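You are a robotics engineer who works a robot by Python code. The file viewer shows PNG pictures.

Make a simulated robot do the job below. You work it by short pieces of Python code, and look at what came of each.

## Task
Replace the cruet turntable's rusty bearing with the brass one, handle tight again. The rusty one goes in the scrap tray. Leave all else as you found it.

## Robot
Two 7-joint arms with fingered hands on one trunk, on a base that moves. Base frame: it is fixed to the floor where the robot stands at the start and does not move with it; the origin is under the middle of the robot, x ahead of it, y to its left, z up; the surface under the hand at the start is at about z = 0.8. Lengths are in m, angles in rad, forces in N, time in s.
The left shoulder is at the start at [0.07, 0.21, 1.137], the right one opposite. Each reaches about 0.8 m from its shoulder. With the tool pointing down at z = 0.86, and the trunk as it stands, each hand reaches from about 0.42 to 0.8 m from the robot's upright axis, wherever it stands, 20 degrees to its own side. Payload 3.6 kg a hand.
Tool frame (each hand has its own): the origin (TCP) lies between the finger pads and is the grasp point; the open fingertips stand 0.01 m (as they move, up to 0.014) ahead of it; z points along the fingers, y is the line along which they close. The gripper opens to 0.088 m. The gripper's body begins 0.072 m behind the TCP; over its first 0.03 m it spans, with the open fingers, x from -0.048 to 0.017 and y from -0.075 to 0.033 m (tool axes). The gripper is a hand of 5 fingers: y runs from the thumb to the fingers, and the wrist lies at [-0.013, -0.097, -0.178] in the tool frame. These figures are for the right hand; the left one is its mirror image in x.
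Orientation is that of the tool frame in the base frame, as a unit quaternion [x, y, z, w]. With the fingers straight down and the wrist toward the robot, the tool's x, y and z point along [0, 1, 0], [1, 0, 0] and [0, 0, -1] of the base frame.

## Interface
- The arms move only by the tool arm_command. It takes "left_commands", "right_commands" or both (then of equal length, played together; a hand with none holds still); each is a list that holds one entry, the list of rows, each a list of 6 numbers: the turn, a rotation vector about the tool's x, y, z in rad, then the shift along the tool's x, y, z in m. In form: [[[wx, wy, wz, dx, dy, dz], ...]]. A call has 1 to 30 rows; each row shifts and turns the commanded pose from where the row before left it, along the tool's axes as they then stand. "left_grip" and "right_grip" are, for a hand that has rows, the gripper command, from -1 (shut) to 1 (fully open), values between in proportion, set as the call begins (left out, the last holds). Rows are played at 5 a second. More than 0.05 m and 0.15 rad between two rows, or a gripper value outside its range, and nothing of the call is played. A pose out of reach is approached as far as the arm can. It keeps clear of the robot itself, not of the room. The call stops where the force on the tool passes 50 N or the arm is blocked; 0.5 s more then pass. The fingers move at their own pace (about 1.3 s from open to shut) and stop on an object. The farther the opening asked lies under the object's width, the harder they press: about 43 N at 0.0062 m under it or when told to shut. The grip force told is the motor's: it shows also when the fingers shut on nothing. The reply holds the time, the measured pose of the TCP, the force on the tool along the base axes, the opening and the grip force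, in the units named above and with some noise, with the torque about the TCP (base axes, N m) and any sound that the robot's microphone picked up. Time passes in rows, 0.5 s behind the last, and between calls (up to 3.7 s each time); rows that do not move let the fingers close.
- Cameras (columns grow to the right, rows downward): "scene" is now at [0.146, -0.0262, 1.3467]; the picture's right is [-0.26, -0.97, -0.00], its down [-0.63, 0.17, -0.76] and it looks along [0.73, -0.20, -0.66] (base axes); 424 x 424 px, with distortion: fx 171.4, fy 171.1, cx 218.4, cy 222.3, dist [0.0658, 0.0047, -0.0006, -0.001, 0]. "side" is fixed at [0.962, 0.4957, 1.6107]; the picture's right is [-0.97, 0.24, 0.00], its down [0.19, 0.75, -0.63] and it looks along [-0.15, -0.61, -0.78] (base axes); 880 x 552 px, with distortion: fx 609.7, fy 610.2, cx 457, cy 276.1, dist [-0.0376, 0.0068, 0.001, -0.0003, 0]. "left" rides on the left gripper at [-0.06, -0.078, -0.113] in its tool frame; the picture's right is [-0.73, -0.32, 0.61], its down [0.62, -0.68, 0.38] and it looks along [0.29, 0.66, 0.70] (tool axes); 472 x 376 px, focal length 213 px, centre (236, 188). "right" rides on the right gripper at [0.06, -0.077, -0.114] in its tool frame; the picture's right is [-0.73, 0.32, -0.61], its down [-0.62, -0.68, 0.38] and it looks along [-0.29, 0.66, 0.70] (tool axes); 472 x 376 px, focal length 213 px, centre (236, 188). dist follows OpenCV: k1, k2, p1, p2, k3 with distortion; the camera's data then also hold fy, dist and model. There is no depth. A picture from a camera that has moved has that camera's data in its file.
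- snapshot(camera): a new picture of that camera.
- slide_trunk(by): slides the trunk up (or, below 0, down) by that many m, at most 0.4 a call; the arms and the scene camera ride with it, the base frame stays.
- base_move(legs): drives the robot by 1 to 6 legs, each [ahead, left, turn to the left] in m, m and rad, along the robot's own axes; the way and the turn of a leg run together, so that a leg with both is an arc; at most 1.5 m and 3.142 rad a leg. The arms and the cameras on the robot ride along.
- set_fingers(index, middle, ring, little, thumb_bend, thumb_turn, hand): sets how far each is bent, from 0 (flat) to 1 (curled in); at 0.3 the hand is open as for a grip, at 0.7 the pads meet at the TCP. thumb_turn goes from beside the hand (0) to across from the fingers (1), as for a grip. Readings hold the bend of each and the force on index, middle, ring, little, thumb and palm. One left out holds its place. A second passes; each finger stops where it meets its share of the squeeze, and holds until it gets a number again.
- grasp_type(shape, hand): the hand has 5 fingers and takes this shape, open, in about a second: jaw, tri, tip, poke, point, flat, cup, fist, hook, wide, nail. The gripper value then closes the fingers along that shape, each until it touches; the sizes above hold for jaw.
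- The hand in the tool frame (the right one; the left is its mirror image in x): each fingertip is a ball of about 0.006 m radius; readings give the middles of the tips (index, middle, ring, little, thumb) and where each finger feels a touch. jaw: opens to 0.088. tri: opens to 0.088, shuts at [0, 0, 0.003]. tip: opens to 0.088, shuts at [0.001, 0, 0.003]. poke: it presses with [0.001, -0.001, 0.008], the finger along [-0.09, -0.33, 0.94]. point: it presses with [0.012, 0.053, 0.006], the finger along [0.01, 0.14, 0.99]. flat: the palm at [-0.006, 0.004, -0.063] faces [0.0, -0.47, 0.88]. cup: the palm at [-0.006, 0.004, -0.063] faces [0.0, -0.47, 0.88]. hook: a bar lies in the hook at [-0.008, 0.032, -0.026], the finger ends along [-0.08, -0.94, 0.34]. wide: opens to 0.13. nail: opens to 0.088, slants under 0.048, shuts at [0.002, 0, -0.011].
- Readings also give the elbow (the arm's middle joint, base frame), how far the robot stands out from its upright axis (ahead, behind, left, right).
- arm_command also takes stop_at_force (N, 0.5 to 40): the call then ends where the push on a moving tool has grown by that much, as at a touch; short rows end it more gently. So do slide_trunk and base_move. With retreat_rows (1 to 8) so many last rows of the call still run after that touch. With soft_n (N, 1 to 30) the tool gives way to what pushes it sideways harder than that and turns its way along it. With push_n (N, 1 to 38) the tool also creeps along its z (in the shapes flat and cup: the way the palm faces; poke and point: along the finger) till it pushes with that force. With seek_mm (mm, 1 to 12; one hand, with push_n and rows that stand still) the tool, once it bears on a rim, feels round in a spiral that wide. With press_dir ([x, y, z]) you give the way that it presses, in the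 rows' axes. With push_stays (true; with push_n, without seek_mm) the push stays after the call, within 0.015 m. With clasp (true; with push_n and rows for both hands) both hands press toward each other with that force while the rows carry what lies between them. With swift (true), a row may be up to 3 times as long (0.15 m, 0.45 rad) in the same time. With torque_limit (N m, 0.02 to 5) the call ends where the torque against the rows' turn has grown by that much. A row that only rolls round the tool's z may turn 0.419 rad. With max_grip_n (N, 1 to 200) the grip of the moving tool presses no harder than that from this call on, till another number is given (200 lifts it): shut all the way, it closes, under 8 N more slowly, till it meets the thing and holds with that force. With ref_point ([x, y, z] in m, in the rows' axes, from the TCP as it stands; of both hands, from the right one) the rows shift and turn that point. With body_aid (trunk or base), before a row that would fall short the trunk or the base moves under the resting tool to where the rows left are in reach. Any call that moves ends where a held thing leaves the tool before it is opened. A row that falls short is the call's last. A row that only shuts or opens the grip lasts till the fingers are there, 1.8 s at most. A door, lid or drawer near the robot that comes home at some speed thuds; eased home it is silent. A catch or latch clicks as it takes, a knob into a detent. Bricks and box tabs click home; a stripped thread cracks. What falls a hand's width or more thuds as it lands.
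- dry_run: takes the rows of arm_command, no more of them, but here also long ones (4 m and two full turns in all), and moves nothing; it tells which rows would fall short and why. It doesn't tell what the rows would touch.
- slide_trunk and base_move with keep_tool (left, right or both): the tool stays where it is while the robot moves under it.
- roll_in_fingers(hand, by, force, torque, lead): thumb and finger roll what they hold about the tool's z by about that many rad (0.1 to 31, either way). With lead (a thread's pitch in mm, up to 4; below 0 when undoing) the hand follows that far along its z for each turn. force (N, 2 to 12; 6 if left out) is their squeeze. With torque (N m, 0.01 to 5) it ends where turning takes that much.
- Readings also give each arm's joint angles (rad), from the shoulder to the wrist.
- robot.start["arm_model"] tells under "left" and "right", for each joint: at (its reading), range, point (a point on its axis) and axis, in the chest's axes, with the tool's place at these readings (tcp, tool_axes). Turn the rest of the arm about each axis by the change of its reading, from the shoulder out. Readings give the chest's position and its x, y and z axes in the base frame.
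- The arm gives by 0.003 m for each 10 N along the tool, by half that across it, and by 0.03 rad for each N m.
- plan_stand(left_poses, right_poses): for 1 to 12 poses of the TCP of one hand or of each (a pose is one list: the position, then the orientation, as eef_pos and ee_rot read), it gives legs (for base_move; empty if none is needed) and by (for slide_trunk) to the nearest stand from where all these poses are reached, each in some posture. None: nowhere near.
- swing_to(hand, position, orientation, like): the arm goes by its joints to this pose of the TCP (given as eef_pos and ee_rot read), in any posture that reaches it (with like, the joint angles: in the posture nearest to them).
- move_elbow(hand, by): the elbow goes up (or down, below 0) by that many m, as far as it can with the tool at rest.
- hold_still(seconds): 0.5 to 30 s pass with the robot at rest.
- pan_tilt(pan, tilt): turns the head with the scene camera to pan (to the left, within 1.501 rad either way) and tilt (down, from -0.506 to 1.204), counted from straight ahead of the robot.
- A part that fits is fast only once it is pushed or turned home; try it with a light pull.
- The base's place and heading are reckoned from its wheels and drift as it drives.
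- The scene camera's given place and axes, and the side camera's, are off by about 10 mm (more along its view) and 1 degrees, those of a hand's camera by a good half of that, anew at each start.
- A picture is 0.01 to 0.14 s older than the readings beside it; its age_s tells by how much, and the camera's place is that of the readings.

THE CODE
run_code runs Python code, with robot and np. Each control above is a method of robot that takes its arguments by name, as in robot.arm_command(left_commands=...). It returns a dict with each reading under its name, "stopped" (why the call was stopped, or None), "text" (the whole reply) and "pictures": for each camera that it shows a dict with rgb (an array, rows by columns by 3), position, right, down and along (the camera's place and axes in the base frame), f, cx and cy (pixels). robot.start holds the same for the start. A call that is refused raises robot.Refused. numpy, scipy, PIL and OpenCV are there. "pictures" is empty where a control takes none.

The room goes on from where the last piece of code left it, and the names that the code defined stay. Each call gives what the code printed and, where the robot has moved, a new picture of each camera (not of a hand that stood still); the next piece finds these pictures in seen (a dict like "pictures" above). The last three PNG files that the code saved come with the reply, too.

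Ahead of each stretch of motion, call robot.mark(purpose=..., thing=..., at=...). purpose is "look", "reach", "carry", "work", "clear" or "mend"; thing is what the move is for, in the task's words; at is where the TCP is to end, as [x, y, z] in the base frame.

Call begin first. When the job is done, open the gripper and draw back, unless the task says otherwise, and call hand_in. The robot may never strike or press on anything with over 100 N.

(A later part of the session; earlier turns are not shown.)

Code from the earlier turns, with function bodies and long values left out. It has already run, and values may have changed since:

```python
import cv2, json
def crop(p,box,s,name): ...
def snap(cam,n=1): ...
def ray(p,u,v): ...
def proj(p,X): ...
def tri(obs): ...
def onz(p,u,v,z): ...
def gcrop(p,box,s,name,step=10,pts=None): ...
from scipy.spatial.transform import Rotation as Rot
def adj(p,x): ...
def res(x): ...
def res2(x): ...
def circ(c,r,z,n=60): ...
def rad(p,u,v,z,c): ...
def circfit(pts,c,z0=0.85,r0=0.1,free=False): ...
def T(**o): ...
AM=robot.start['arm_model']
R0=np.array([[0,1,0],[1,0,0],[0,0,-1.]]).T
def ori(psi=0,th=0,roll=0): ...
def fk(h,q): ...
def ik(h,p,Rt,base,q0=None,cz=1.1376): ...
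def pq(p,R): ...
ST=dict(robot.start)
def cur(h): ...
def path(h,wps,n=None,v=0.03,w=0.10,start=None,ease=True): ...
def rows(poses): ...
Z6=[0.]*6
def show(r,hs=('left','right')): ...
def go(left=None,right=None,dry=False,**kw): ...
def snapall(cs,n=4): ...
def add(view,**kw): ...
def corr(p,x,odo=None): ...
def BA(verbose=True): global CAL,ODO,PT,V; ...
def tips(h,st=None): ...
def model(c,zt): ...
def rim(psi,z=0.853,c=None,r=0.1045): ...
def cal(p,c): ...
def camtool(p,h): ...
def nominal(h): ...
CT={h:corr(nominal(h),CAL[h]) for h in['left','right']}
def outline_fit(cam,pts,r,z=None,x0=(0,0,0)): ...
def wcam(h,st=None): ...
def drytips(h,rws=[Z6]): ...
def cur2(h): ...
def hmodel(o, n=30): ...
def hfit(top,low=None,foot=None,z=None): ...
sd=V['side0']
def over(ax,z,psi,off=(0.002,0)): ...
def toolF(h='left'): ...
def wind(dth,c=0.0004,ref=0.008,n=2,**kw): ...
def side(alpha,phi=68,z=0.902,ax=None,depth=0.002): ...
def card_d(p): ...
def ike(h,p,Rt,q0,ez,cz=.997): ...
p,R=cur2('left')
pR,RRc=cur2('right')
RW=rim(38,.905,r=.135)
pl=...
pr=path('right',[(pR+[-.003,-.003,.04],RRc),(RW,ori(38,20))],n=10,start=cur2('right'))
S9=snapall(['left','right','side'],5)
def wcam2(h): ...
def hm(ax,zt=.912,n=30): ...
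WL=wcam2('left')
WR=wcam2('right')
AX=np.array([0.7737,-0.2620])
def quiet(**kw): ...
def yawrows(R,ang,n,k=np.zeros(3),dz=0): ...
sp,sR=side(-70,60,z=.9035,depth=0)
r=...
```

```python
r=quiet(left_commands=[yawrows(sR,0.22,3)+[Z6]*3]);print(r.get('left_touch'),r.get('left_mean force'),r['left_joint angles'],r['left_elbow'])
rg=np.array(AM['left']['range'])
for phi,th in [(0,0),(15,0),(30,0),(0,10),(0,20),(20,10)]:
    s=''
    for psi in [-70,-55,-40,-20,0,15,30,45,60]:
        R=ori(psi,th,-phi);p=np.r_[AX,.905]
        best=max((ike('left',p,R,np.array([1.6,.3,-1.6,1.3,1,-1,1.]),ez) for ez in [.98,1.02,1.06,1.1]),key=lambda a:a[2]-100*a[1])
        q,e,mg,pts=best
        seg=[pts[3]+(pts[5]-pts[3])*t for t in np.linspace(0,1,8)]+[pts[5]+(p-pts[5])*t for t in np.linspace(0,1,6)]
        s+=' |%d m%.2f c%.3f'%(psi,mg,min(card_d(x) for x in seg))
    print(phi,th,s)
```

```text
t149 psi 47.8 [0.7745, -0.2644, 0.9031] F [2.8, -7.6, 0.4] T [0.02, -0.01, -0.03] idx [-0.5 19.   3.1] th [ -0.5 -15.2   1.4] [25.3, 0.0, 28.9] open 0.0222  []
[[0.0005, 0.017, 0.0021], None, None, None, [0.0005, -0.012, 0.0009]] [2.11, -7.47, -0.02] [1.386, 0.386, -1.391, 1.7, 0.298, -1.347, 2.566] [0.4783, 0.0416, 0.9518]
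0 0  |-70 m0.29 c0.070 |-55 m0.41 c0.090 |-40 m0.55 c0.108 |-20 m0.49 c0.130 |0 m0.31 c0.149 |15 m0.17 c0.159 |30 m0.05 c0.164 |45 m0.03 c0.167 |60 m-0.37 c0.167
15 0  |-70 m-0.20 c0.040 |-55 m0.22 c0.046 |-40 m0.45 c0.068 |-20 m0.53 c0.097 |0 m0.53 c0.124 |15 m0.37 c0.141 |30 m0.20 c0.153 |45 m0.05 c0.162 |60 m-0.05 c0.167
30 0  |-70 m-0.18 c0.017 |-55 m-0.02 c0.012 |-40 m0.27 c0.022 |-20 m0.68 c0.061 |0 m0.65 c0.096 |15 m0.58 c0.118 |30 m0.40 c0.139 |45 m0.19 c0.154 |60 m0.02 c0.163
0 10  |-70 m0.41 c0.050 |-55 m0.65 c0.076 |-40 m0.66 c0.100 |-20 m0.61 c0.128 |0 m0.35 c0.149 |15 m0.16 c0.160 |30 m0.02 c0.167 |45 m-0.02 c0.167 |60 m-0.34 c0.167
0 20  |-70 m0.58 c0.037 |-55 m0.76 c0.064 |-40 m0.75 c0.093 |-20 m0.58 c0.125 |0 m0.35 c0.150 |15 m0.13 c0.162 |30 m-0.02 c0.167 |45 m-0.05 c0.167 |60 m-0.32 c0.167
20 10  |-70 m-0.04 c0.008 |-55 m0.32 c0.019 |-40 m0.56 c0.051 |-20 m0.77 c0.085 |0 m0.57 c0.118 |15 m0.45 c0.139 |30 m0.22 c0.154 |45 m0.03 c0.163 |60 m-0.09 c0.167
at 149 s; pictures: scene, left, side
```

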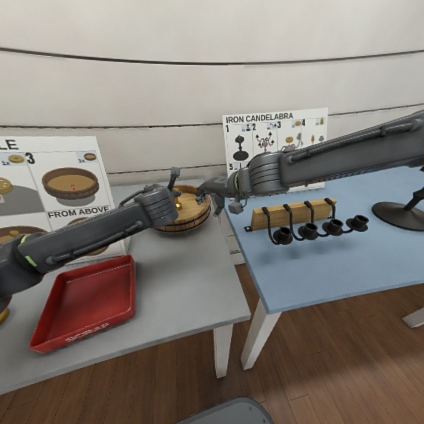

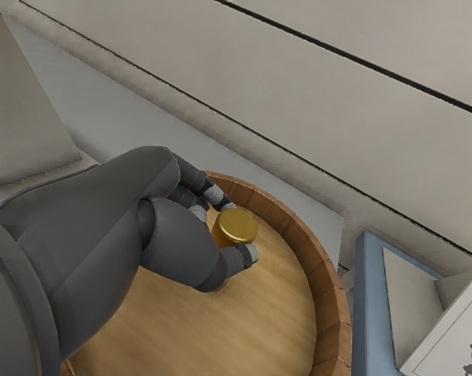

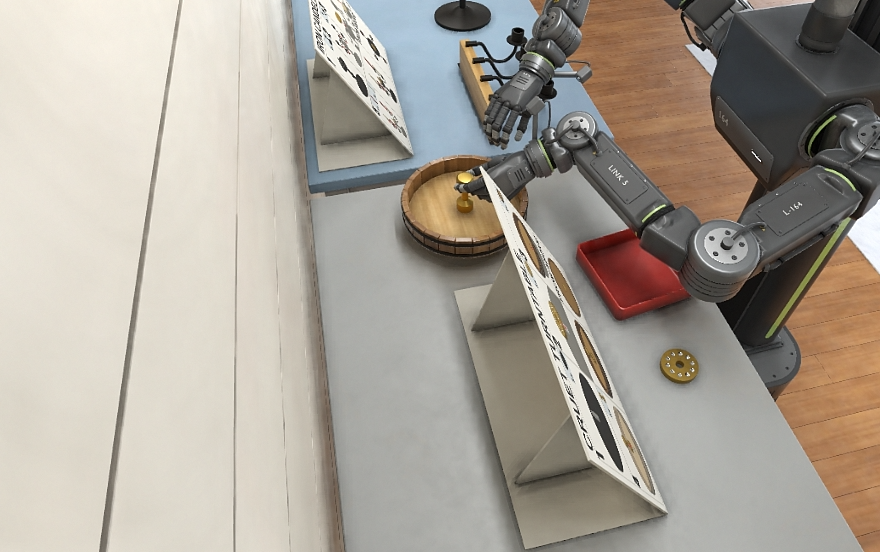

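```python
ZG=0.9045
def top(psi,z=None,ax=None): return (np.r_[AX if ax is None else ax,ZG if z is None else z],ori(psi))
robot.mark(purpose="work",thing="unscrew the turntable's handle",at=[*AX,ZG])
pl=path('left',[(np.r_[AX,ZG+.001],ori(8,0,-28)),(np.r_[AX,ZG+.001],ori(-25,0,-7)),top(-55)],w=.125,start=cur2('left'))
print(len(pl));r=go(left=pl,dry=True)
def rollrows(ang,n=6):
    u=np.arange(n+1)/n;u=0.35*u+0.65*(3*u**2-2*u**3)
    return [[0,0,float(-ang*d),0,0,0] for d in np.diff(u)]   # ang>0: anticlockwise from above
if 'short' not in r['text']:
    r=quiet(left_commands=[[Z6]+rows(pl)],left_grip=0.0)
    if not r['stopped']:
        r=quiet(left_commands=[[Z6]+rollrows(np.radians(68))+[[0,0,0,0,0,-.002],Z6,Z6]],left_grip=-1,max_grip_n=12)
        print(r.get('left_touch'),r.get('left_mean force'),r['left_joint angles'])
S10=snapall(['left','right'])
WR=wcam2('right')
gcrop(S10['right'],(180,100,290,210),9,'b.png',pts=proj(WR,hm(AX)))
```

```text
22
every row is in reach
left fingertips at the last pose, as now bent (base frame): [[0.785, -0.278, 0.902], [0.778, -0.256, 0.954], [0.789, -0.247, 0.96], [0.796, -0.24, 0.964], [0.765, -0.25, 0.904]]
t156 psi -54.6 [0.7728, -0.2617, 0.9056] F [-0.2, -0.9, 0.9] T [0.0, 0.0, 0.02] idx [-0.4 26.1  2.2] th [ -0.2 -28.6   1.9] [0.0, 0.0, 0.0] open 0.0437  []
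t159 psi 13.3 [0.7748, -0.2636, 0.9051] F [1.8, 1.4, -4.1] T [0.0, 0.0, -0.03] idx [-0.1 18.2  3.6] th [  1.4 -18.7   1.8] [11.6, 0.0, 9.7] open 0.0237  []
[[0.0012, 0.0155, 0.0029], None, None, None, [0.0008, -0.015, 0.0028]] [1.87, 0.56, -2.83] [1.899, 0.077, -1.847, 1.089, 1.351, -1.292, 1.297]
at 159 s; pictures: scene, left, side, b.png
```

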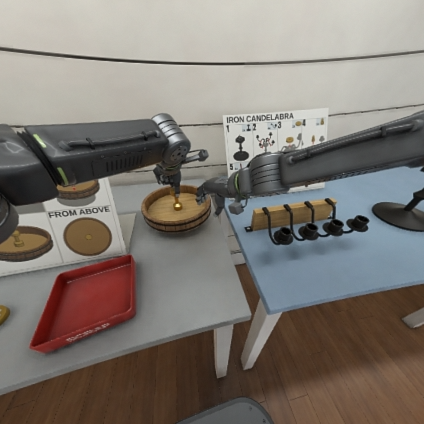

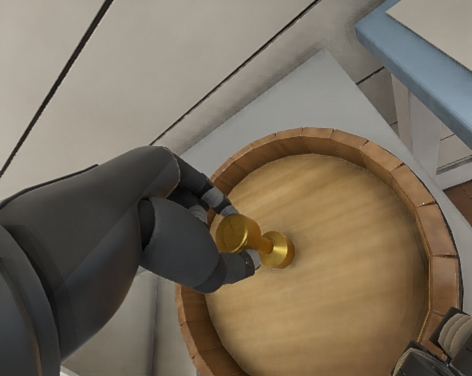

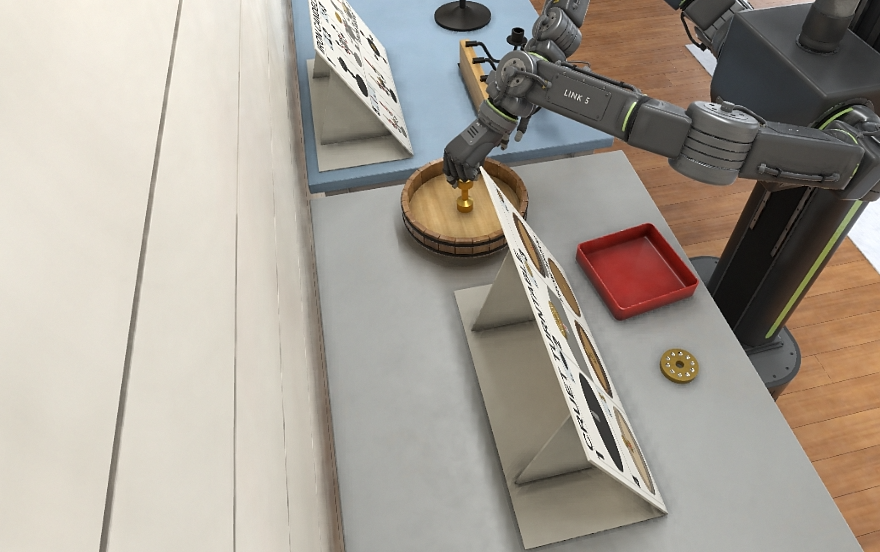

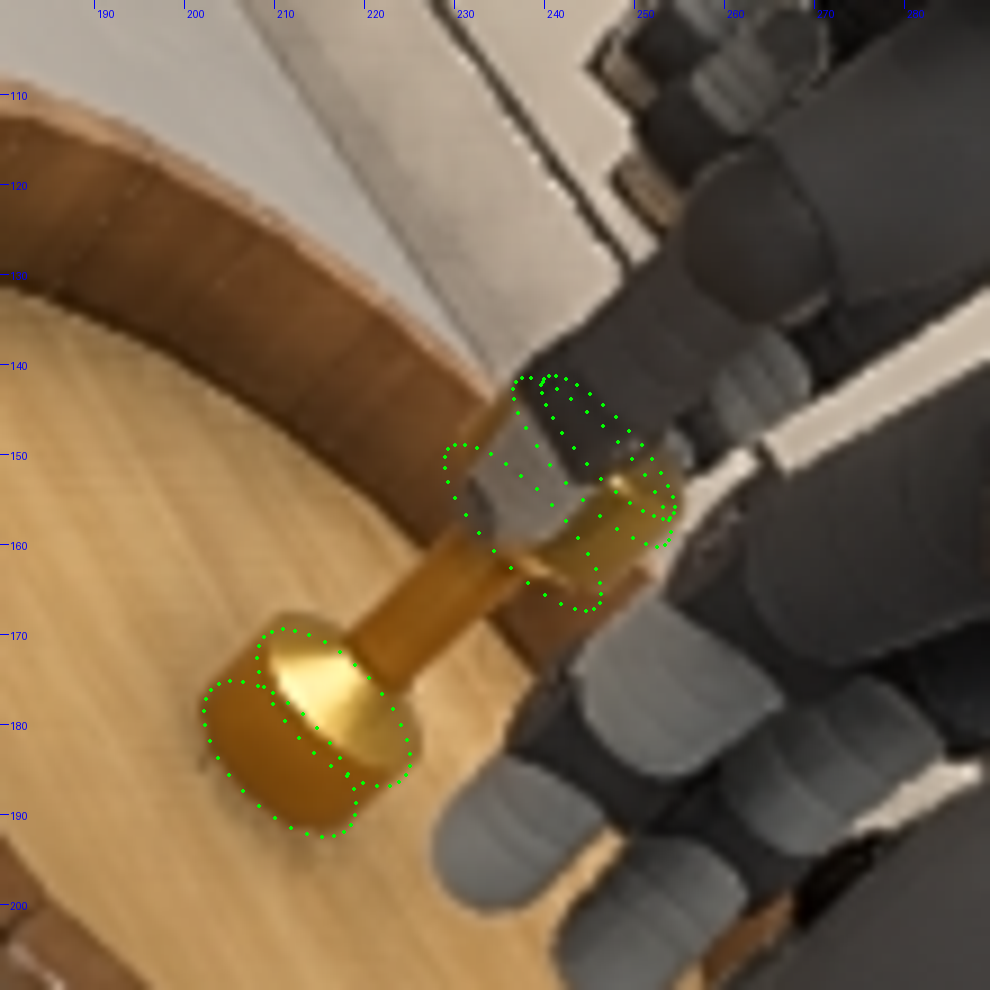

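```python
def shift(A,B,box):
    x0,y0,x1,y1=box
    def ch(I):
        I=I.astype(np.float32);g=I[...,2]/(I[...,0]+1);return cv2.GaussianBlur(g,(0,0),.7)
    a=ch(A)[y0:y1,x0:x1];b=ch(B)
    W=np.array([[1,0,x0],[0,1,y0]],np.float32)
    m=cv2.matchTemplate(b[y0-14:y1+14,x0-14:x1+14],a,cv2.TM_CCOEFF_NORMED);j,i=np.unravel_index(m.argmax(),m.shape)
    W[0,2]+=i-14;W[1,2]+=j-14
    cc,W=cv2.findTransformECC(a,b,W,cv2.MOTION_TRANSLATION,(3,60,1e-5),None,1)
    return W[:,2]-[x0,y0],cc
UP=(proj(WR,[*AX,.853])-proj(WR,[*AX,.843]))[0]/10
REF=S9['right']['rgb']
def rise(n=3):
    I=snap('right',n)['rgb'];d,c1=shift(REF,I,(197,166,226,197));e,c2=shift(REF,I,(125,110,185,215))
    d=d-e;return float(d@UP/(UP@UP)),float(np.cross(UP,d)/(UP@UP)),round(c1,3)
print(rise());turned=28+68;last=rise()[0]
def back(psi,z,n=6):
    p,R=cur2('left');ps=np.degrees(np.arctan2((R@R0.T)[1,0],(R@R0.T)[0,0]))
    d=R.T@(np.r_[AX,z]-p)
    return [Z6,[0,0,0]+[float(x) for x in d]]+rollrows(np.radians(psi-ps),n)
def undo_stroke():
    global turned,last
    r=quiet(left_commands=[back(-55,ZG+last/1000)],left_grip=0.0)
    if r['stopped']: return False
    r=quiet(left_commands=[[Z6]+rollrows(np.radians(69))+[[0,0,0,0,0,-.0025],Z6,Z6]],left_grip=-1,max_grip_n=12)
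    turned+=69;h=rise();print('   turned',turned,'rise',np.round(h,2),'mean F',r.get('left_mean force'))
    jump=h[0]-last;last=h[0]
    return (not r['stopped']) and jump<1.2 and r['left_mean force'][2]<-2 and r['left_opening']>.02 and np.hypot(*r['left_mean force'][:2])<6
for i in range(4):
    if not undo_stroke(): break
```

```text
(0.7613455984025473, 0.20911538723500936, 0.969)
t163 psi -54.8 [0.7731, -0.2614, 0.9057] F [0.5, 1.4, -0.1] T [-0.02, 0.04, 0.03] idx [ 0.  28.   4.3] th [ -0.1 -28.7   2. ] [0.0, 0.0, 0.1] open 0.0441  []
t167 psi 14.2 [0.7745, -0.2621, 0.9073] F [4.2, -1.2, -3.2] T [-0.02, -0.03, -0.03] idx [ 0.2 16.3  3.3] th [ -0.1 -18.8   1.8] [12.5, 0.0, 10.2] open 0.0242  []
   turned 165 rise [0.89 0.21 0.97] mean F [3.52, -1.05, -2.28]
t170 psi -55.4 [0.7741, -0.2625, 0.9056] F [-0.4, 0.2, -0.1] T [0.0, 0.01, 0.02] idx [-0.1 28.6  4.3] th [  0.3 -28.3   1.8] [0.0, 0.0, 0.1] open 0.0433  []
t173 psi 14.1 [0.7758, -0.2621, 0.9065] F [1.3, 0.5, -3.6] T [-0.01, 0.01, -0.03] idx [ 0.2 17.1  4. ] th [  0.6 -18.4   2.6] [12.3, 0.0, 10.5] open 0.022  []
   turned 234 rise [1.22 0.15 0.97] mean F [1.92, 0.99, -3.81]
t177 psi -55.3 [0.7736, -0.2627, 0.905] F [0.9, -0.5, -0.4] T [0.0, -0.03, 0.01] idx [ 0.2 28.6  3.3] th [  0.2 -29.3   2.4] [0.1, 0.0, 0.1] open 0.0439  []
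t180 psi 13.9 [0.7754, -0.2633, 0.9052] F [-0.3, -1.3, -4.1] T [0.01, 0.04, -0.06] idx [-1.1 17.5  2.7] th [ -1.6 -19.4   2.2] [9.6, 0.1, 10.0] open 0.0257  []
   turned 303 rise [1.25 0.   0.97] mean F [0.29, -1.34, -3.26]
t184 psi -55.2 [0.7735, -0.2626, 0.9069] F [0.6, -0.3, -0.1] T [0.06, 0.06, 0.0] idx [-0.5 26.7  3.3] th [  0.3 -28.7   3.2] [0.1, 0.1, 0.0] open 0.043  []
t187 psi 14.0 [0.7743, -0.2637, 0.9069] F [1.9, -0.6, -3.5] T [-0.02, -0.01, -0.01] idx [-0.1 18.1  2.7] th [ -0.6 -19.    2. ] [12.1, 0.0, 9.8] open 0.0238  []
   turned 372 rise [1.56 0.26 0.97] mean F [1.85, -0.47, -3.29]
at 187 s; pictures: scene, side
```

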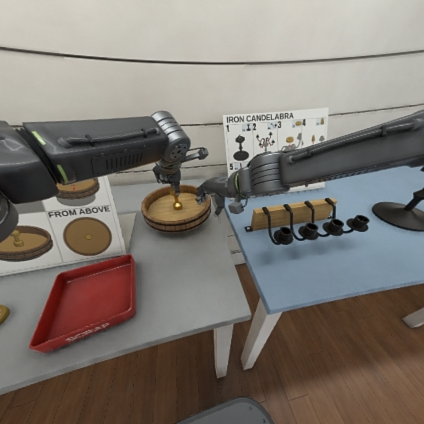

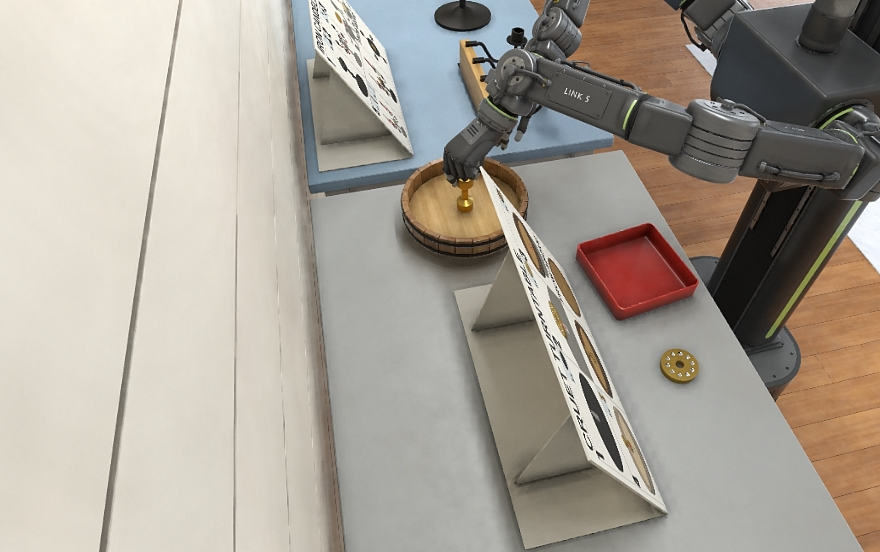

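```python
AX=np.array([0.7742,-0.2622])
for i in range(12):
    if not undo_stroke(): break
S11=snapall(['left','right'])
gcrop(S11['right'],(180,100,290,210),9,'b.png',pts=proj(WR,hm(AX)))
```

```text
t191 psi -55.0 [0.7743, -0.2641, 0.9051] F [0.0, -0.5, 0.7] T [0.0, 0.02, 0.01] idx [-0.1 28.   3.7] th [  0.1 -29.2   2.8] [0.0, 0.0, 0.1] open 0.0447  []
t194 psi 13.9 [0.7767, -0.2618, 0.9066] F [0.5, 2.4, -5.9] T [0.0, -0.03, -0.03] idx [-0.7 17.2  3.8] th [  0.3 -20.    2.8] [11.8, 0.0, 10.1] open 0.0212  []
   turned 441 rise [1.82 0.29 0.97] mean F [0.9, 2.69, -5.03]
t199 psi -55.0 [0.775, -0.2634, 0.906] F [-0.2, -0.1, -0.5] T [-0.01, -0.01, -0.01] idx [-0.6 28.3  2.6] th [ -0.8 -28.9   3.6] [0.1, 0.0, 0.0] open 0.0444  []
t202 psi 14.0 [0.7749, -0.2619, 0.9063] F [-0.1, -0.4, -4.9] T [0.02, -0.03, -0.05] idx [ 0.3 16.3  3.4] th [ -0.2 -18.8   2.1] [10.1, 0.0, 10.1] open 0.0255  []
   turned 510 rise [2.12 0.16 0.96] mean F [0.11, 0.53, -3.69]
t206 psi -55.0 [0.7737, -0.2637, 0.9066] F [-0.3, 0.1, 0.8] T [-0.01, 0.0, 0.0] idx [ 0.  27.9  3.4] th [ -0.4 -27.6   2.4] [0.0, 0.0, 0.0] open 0.0434  []
t209 psi 14.2 [0.7737, -0.2623, 0.9077] F [1.3, 0.8, -6.3] T [-0.03, -0.05, 0.0] idx [-1.7 18.4  2.8] th [ -0.6 -19.3   1.6] [11.2, 0.0, 9.8] open 0.0252  []
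   turned 579 rise [2.19 0.4  0.96] mean F [0.91, -0.91, -5.7]
t213 psi -55.2 [0.7745, -0.2625, 0.9058] F [0.4, 0.1, 1.4] T [0.04, -0.03, 0.01] idx [ 0.  27.8  3.1] th [ -0.1 -28.5   1.5] [0.1, 0.0, 0.1] open 0.0437  []
t216 psi 14.0 [0.7742, -0.2622, 0.9061] F [1.9, 1.3, -3.8] T [-0.02, -0.01, -0.04] idx [-0.2 17.4  2.9] th [  0.2 -19.1   1.5] [12.5, 0.0, 9.5] open 0.0244  []
   turned 648 rise [2.53 0.39 0.96] mean F [2.25, 0.79, -3.2]
t220 psi -55.0 [0.7741, -0.2613, 0.9072] F [0.4, 1.0, 0.2] T [-0.01, -0.02, 0.0] idx [-0.1 27.9  2.8] th [ -0.6 -29.2   1.6] [0.0, 0.0, 0.0] open 0.0435  []
t223 psi 14.0 [0.7746, -0.2611, 0.9077] F [2.3, 2.6, -2.5] T [0.03, -0.03, -0.03] idx [-1.5 16.9  4.3] th [  0.4 -19.4   1.9] [11.7, 0.0, 9.6] open 0.0242  []
   turned 717 rise [2.82 0.16 0.96] mean F [1.59, 1.39, -2.23]
t226 psi -55.2 [0.7725, -0.2622, 0.9084] F [-0.1, 0.2, 0.1] T [0.0, 0.02, 0.01] idx [-0.2 27.7  4.4] th [  0.1 -28.8   3.5] [0.0, 0.0, 0.0] open 0.0447  []
t229 psi 13.6 [0.7728, -0.2626, 0.9088] F [2.1, 1.1, -3.9] T [0.04, -0.04, -0.03] idx [-0.7 18.   3.5] th [ -0.9 -18.7   1.8] [11.0, 0.0, 8.8] open 0.0247  []
   turned 786 rise [3.03 0.27 0.95] mean F [1.01, 0.46, -4.3]
t233 psi -55.0 [0.7734, -0.2624, 0.9086] F [0.7, -0.8, 0.9] T [0.01, 0.0, -0.02] idx [ 0.1 27.7  4.4] th [ -0.2 -29.2   2.4] [0.1, 0.0, 0.0] open 0.0444  []
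t237 psi 14.5 [0.774, -0.2617, 0.9099] F [3.0, 0.4, -6.9] T [0.02, -0.05, 0.01] idx [-0.2 16.6  4.2] th [  0.8 -19.8   1.8] [12.4, 0.1, 9.7] open 0.0208  []
   turned 855 rise [3.53 0.41 0.96] mean F [1.53, 0.52, -6.25]
t241 psi -55.3 [0.7738, -0.2615, 0.9099] F [-0.5, -0.1, 0.4] T [-0.01, -0.01, 0.02] idx [ 0.2 27.9  2.7] th [  0.4 -28.8   2.9] [0.0, 0.0, 0.0] open 0.0451  []
t244 psi 13.8 [0.7761, -0.2634, 0.9097] F [1.2, 0.7, -4.1] T [0.0, -0.05, 0.0] idx [-0.8 18.3  2.7] th [  0.5 -18.2   1.6] [12.2, 0.0, 10.4] open 0.0251  []
   turned 924 rise [3.55 0.41 0.95] mean F [1.66, 1.03, -3.04]
t248 psi -55.2 [0.7733, -0.2623, 0.9075] F [0.5, 0.0, -0.9] T [0.04, 0.01, 0.01] idx [ 0.1 28.4  2.4] th [ -0.5 -28.4   2. ] [0.1, 0.0, 0.0] open 0.0437  []
t251 psi 14.1 [0.7745, -0.2613, 0.9088] F [0.2, 1.2, -4.6] T [-0.01, -0.04, -0.03] idx [-1.1 16.8  3. ] th [  0.  -18.8   2.1] [10.3, 0.0, 9.8] open 0.0245  []
   turned 993 rise [3.93 0.46 0.96] mean F [-0.32, 1.42, -3.66]
t255 psi -55.2 [0.7741, -0.2628, 0.9082] F [-0.6, -0.1, 0.1] T [0.0, 0.0, -0.01] idx [-0.2 27.5  2.4] th [  0.1 -28.5   2. ] [0.0, 0.0, 0.1] open 0.0439  []
t258 psi 14.0 [0.7751, -0.2622, 0.9096] F [1.8, -1.2, -6.6] T [-0.02, -0.05, -0.04] idx [-0.2 17.7  3.3] th [ -1.2 -18.9   2.1] [10.3, 0.0, 8.4] open 0.0249  []
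   turned 1062 rise [4.   0.35 0.96] mean F [2.05, -0.58, -5.09]
t262 psi -55.3 [0.7746, -0.2635, 0.9078] F [0.1, -0.5, 0.3] T [-0.02, 0.01, -0.01] idx [ 0.1 28.   4.3] th [  0.1 -29.    1.4] [0.0, 0.1, 0.0] open 0.0436  []
t265 psi 13.8 [0.7746, -0.2609, 0.9091] F [1.3, 3.3, -4.1] T [0.03, -0.01, -0.01] idx [-2.3 17.   4. ] th [ -0.2 -19.9   2. ] [12.0, 0.0, 10.3] open 0.0226  []
   turned 1131 rise [4.26 0.19 0.95] mean F [0.89, 2.22, -3.49]
t269 psi -55.1 [0.7741, -0.2624, 0.91] F [-0.4, 0.2, 0.1] T [0.01, -0.03, 0.02] idx [-1.6 28.4  2.4] th [  0.3 -29.3   2.8] [0.1, 0.0, 0.0] open 0.0436  []
t272 psi 14.2 [0.7758, -0.2625, 0.9105] F [0.8, 2.4, -3.7] T [-0.02, -0.02, -0.05] idx [-0.2 16.8  2.9] th [  0.4 -18.7   2. ] [11.2, 0.1, 9.7] open 0.0251  []
   turned 1200 rise [4.5  0.3  0.96] mean F [1.16, 2.25, -2.73]
at 272 s; pictures: scene, side, b.png
```

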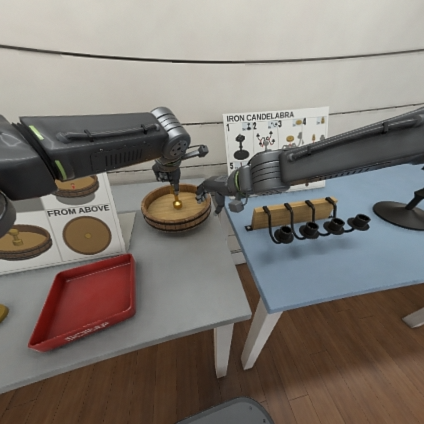

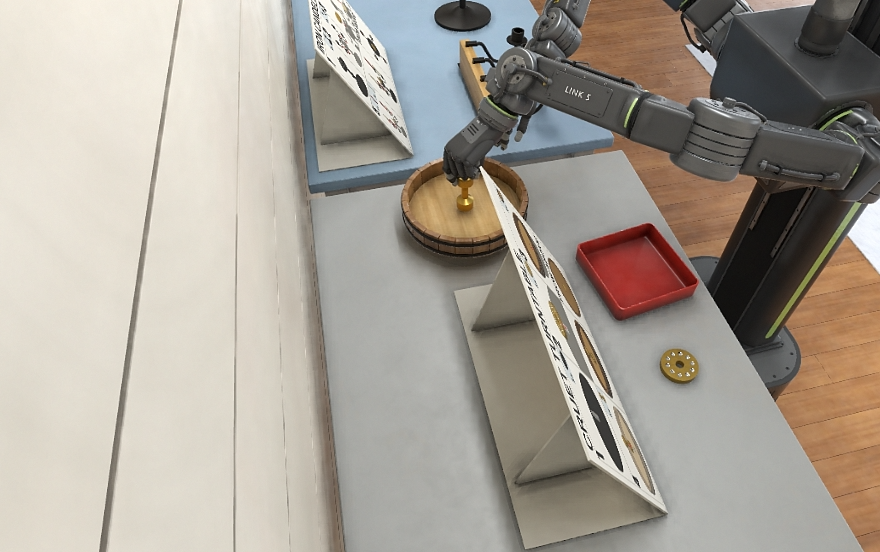

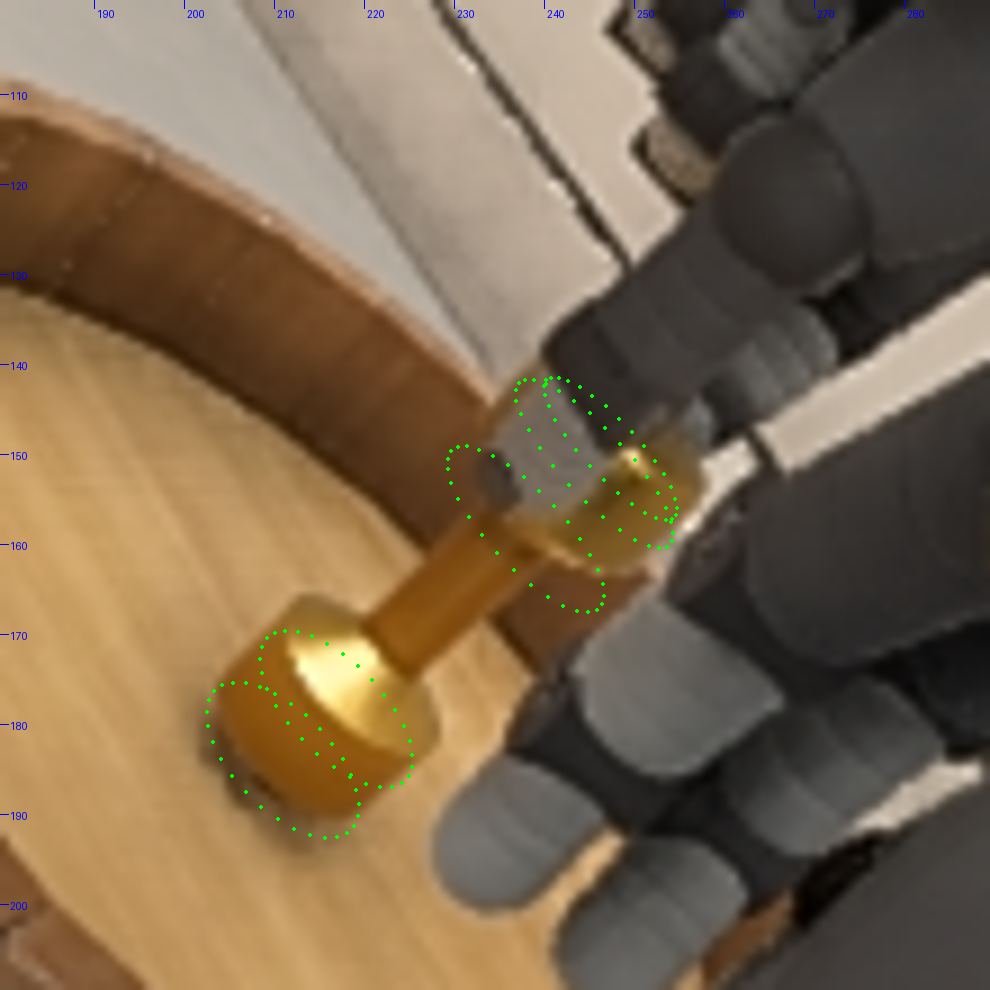

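```python
for i in range(14):
    if not undo_stroke(): break
S11=snapall(['left','right'])
gcrop(S11['right'],(180,100,290,210),9,'b.png',pts=proj(WR,hm(AX)))
```

```text
t276 psi -55.3 [0.7738, -0.2624, 0.9103] F [-0.5, -0.1, -0.2] T [-0.02, 0.0, -0.02] idx [ 0.5 27.   3.5] th [ -0.3 -28.8   2.8] [0.0, 0.0, 0.0] open 0.0442  []
t280 psi 13.8 [0.7749, -0.2622, 0.911] F [1.1, 1.3, -3.4] T [0.01, 0.0, 0.01] idx [-0.2 17.1  2.8] th [ -0.1 -20.1   2.4] [12.2, 0.1, 11.0] open 0.0228  []
   turned 1269 rise [4.66 0.36 0.95] mean F [1.53, 0.27, -2.0]
at 280 s; pictures: scene, side, b.png
```

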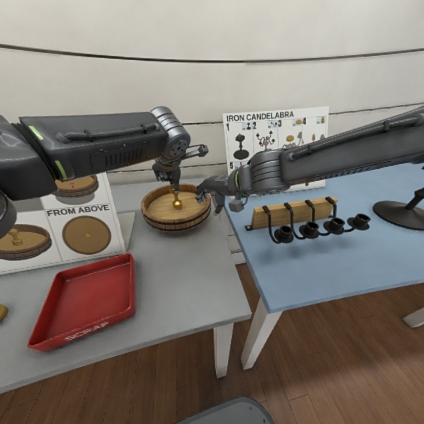

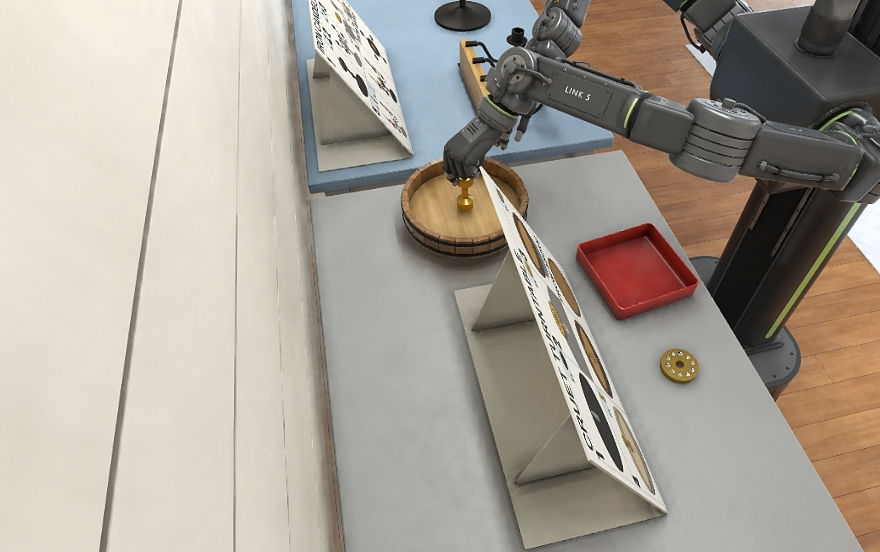

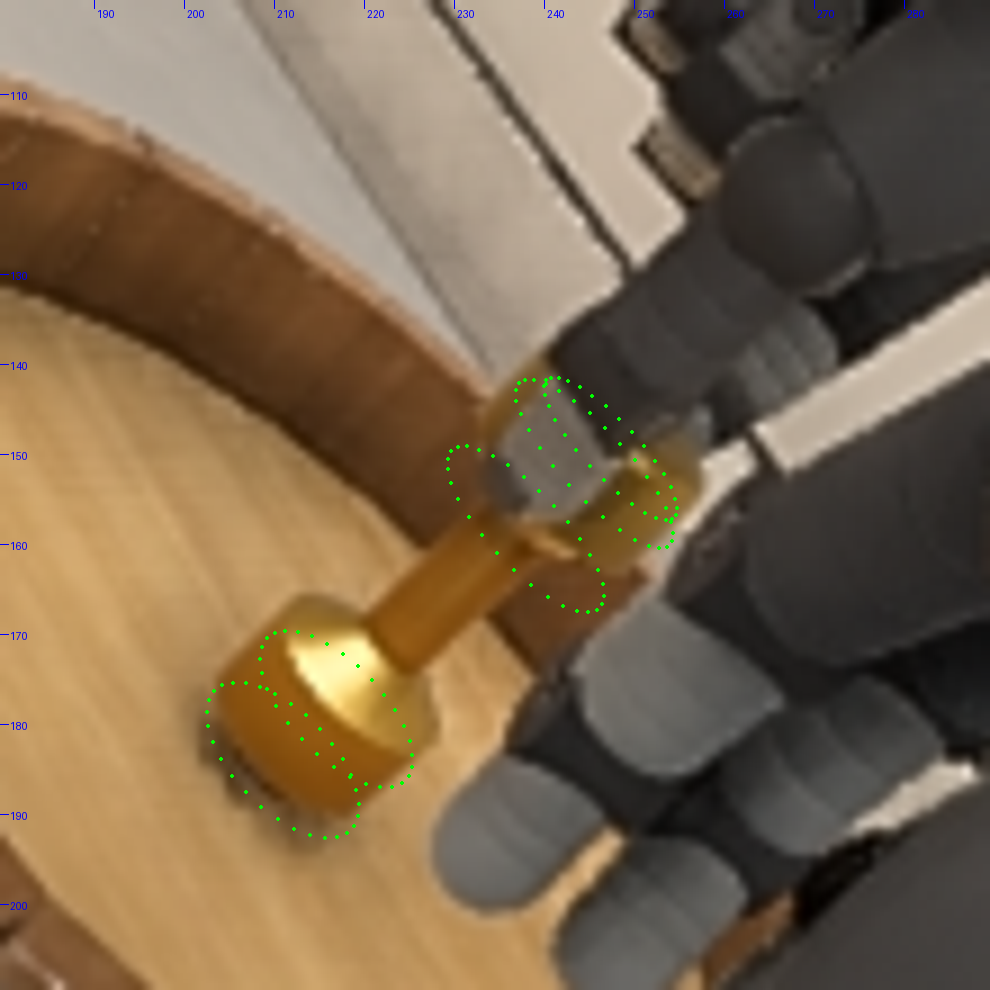

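```python
def pull_more():
    r=quiet(left_commands=[[[0,0,0,0,0,-.0015],Z6,Z6]]);h=rise();print('   extra pull',r['left_mean force'],np.round(h,2));return r,h
def undo_stroke():
    global turned,last
    r=quiet(left_commands=[back(-55,ZG+last/1000)],left_grip=0.0)
    if r['stopped']: return False
    r=quiet(left_commands=[[Z6]+rollrows(np.radians(69))+[[0,0,0,0,0,-.0035],Z6,Z6]],left_grip=-1,max_grip_n=12)
    turned+=69;h=rise();print('   turned',turned,'rise',np.round(h,2),'mean F',r.get('left_mean force'))
    jump=h[0]-last;last=h[0]
    return (not r['stopped']) and jump<0.8 and r['left_mean force'][2]<-2.8 and r['left_opening']>.018 and np.hypot(*r['left_mean force'][:2])<6
r,h=pull_more()
if h[0]-last<0.5 and r['left_mean force'][2]<-3:
    for i in range(14):
        if not undo_stroke(): break
S11=snapall(['left','right'])
gcrop(S11['right'],(180,100,290,210),9,'b.png',pts=proj(WR,hm(AX)))
```

```text
t280 psi 13.7 [0.7758, -0.2638, 0.9109] F [1.2, 0.6, -7.1] T [0.02, -0.04, 0.01] idx [-0.2 17.1  2.8] th [ -0.1 -20.2   3.2] [11.6, 0.1, 10.2] open 0.0225  []
   extra pull [0.77, 1.25, -6.32] [4.87 0.47 0.95]
t284 psi -54.9 [0.7737, -0.2641, 0.9092] F [-1.2, -0.1, 0.8] T [0.0, -0.02, 0.04] idx [-0.2 28.   4.2] th [ -0.1 -29.1   1.8] [0.0, 0.0, 0.1] open 0.0446  []
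t287 psi 14.1 [0.776, -0.2635, 0.9106] F [3.1, 0.2, -4.6] T [-0.02, -0.04, -0.05] idx [-1.6 17.1  3.6] th [ -0.2 -19.5   1.5] [13.2, 0.0, 9.6] open 0.0205  []
   turned 1338 rise [5.27 0.64 0.95] mean F [2.65, 0.01, -3.74]
t291 psi -54.8 [0.7755, -0.2632, 0.9108] F [-0.2, 0.8, 0.2] T [0.0, 0.01, 0.01] idx [ 0.2 29.   2.7] th [  0.2 -28.8   2.9] [0.0, 0.0, 0.0] open 0.0437  []
t295 psi 14.1 [0.7741, -0.2612, 0.9105] F [0.4, 1.7, -5.3] T [-0.01, -0.02, -0.02] idx [-1.3 16.8  3.3] th [ -0.2 -20.    2.3] [11.0, 0.0, 10.4] open 0.0227  []
   turned 1407 rise [5.33 0.46 0.95] mean F [-0.24, 0.37, -4.9]
t299 psi -55.1 [0.7745, -0.2635, 0.9095] F [-0.1, 0.4, 0.2] T [0.01, 0.02, 0.01] idx [-1.2 27.9  4.1] th [ -0.7 -28.6   3.4] [0.0, 0.1, 0.0] open 0.0448  []
t302 psi 14.0 [0.7743, -0.2615, 0.9141] F [0.4, -0.4, -1.3] T [0.05, 0.0, 0.02] idx [ 0.  16.2  3.9] th [ -1.1 -20.2   1.8] [11.3, 0.0, 11.1] open 0.0222  []
   turned 1476 rise [8.74 0.09 0.96] mean F [0.08, 0.33, -2.07]
at 302 s; pictures: scene, left, side, b.png
```

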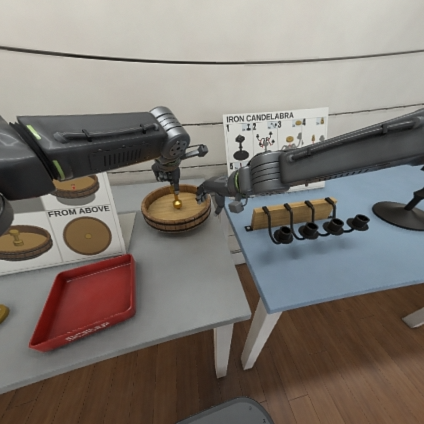

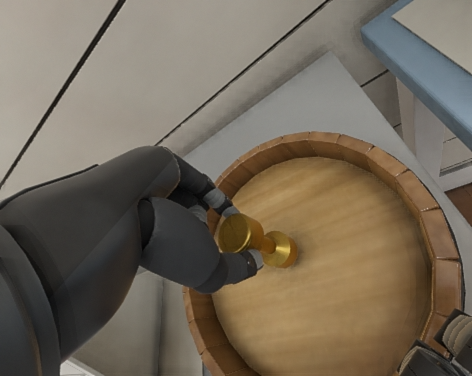

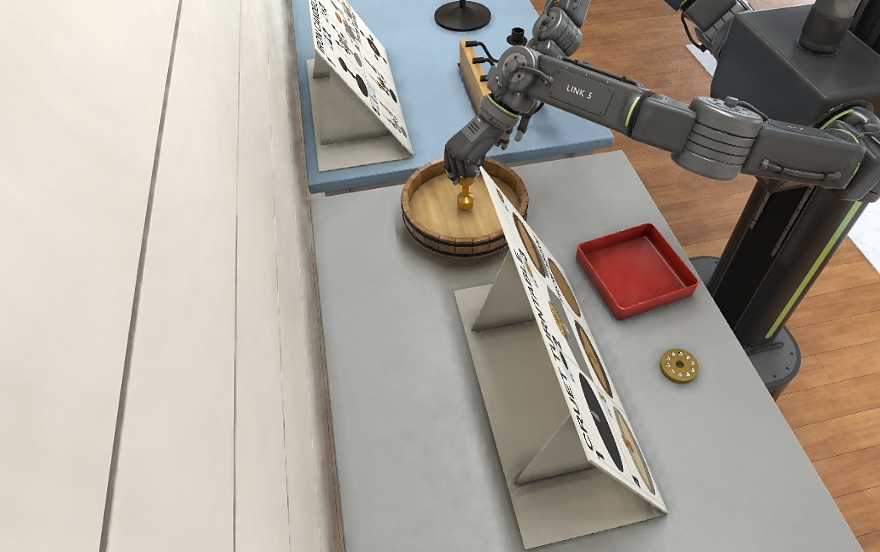

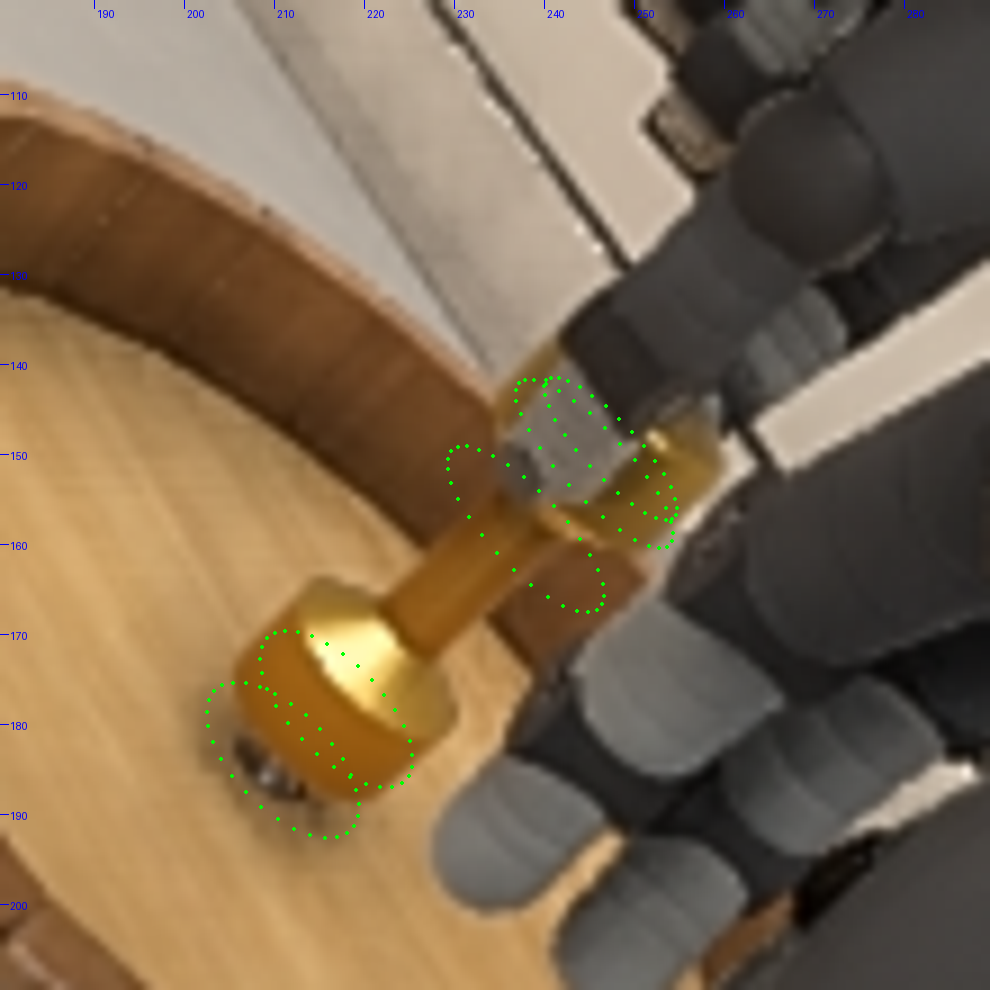

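```python
HOFF=S11['left'];p,R=cur2('left');print(p);P_OFF=p.copy()
PARK=np.array([0.60,-0.225])
robot.mark(purpose="carry",thing="the handle, to stand it on the table for now",at=[*PARK,0.863])
pl=path('left',[(p+[0,0,.025],R),(p+[-.012,.002,.046],ori(10)),(np.r_[PARK+[.025,-.004],.95],ori(-20)),(np.r_[PARK,.915],ori(-25)),(np.r_[PARK,.872],ori(-25))],v=.02,start=(p,R))
print(len(pl));r=go(left=pl,dry=True)
if 'short' not in r['text']:
    r=quiet(left_commands=[rows(pl)])
    if not r['stopped']:
        r=quiet(left_commands=[[[0,0,0,0,0,.002]]*8],stop_at_force=2.0)
        print(cur2('left')[0])
S12=snapall(['left','right','side'])
gcrop(S12['left'],(190,170,320,310),7,'a.png',pts=proj(CT['left'],hmodel(np.array([0,0,-.007]))))
gcrop(S12['right'],(180,140,260,210),12,'b.png',step=5)
gcrop(S12['side'],(390,130,640,265),4.5,'c.png')
```

```text
[ 0.7747 -0.2623  0.913 ]
18
every row is in reach
left fingertips at the last pose, as now bent (base frame): [[0.615, -0.232, 0.869], [0.601, -0.218, 0.922], [0.604, -0.204, 0.927], [0.608, -0.195, 0.932], [0.581, -0.218, 0.871]]
t306 psi -24.8 [0.599, -0.2245, 0.8744] F [0.9, 0.3, -1.6] T [0.0, -0.02, 0.01] idx [ 0.  16.2  3.9] th [  0.6 -19.7   2. ] [11.6, 0.0, 11.6] open 0.0219  []
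t307 psi -24.8 [0.6005, -0.225, 0.8653] F [-1.0, -1.2, -1.0] T [-0.03, -0.04, 0.01] idx [ 0.  16.2  3.9] th [  0.6 -19.7   2. ] [11.3, 0.0, 11.2] open 0.0222 stopped in row 6 (left hand): the force on the tool changed by as much as was asked; the commanded pose now lies on the row's line, as far along as the tool got []
[ 0.5992 -0.2252  0.8652]
at 307 s; pictures: scene, left, side, a.png, b.png, c.png
```

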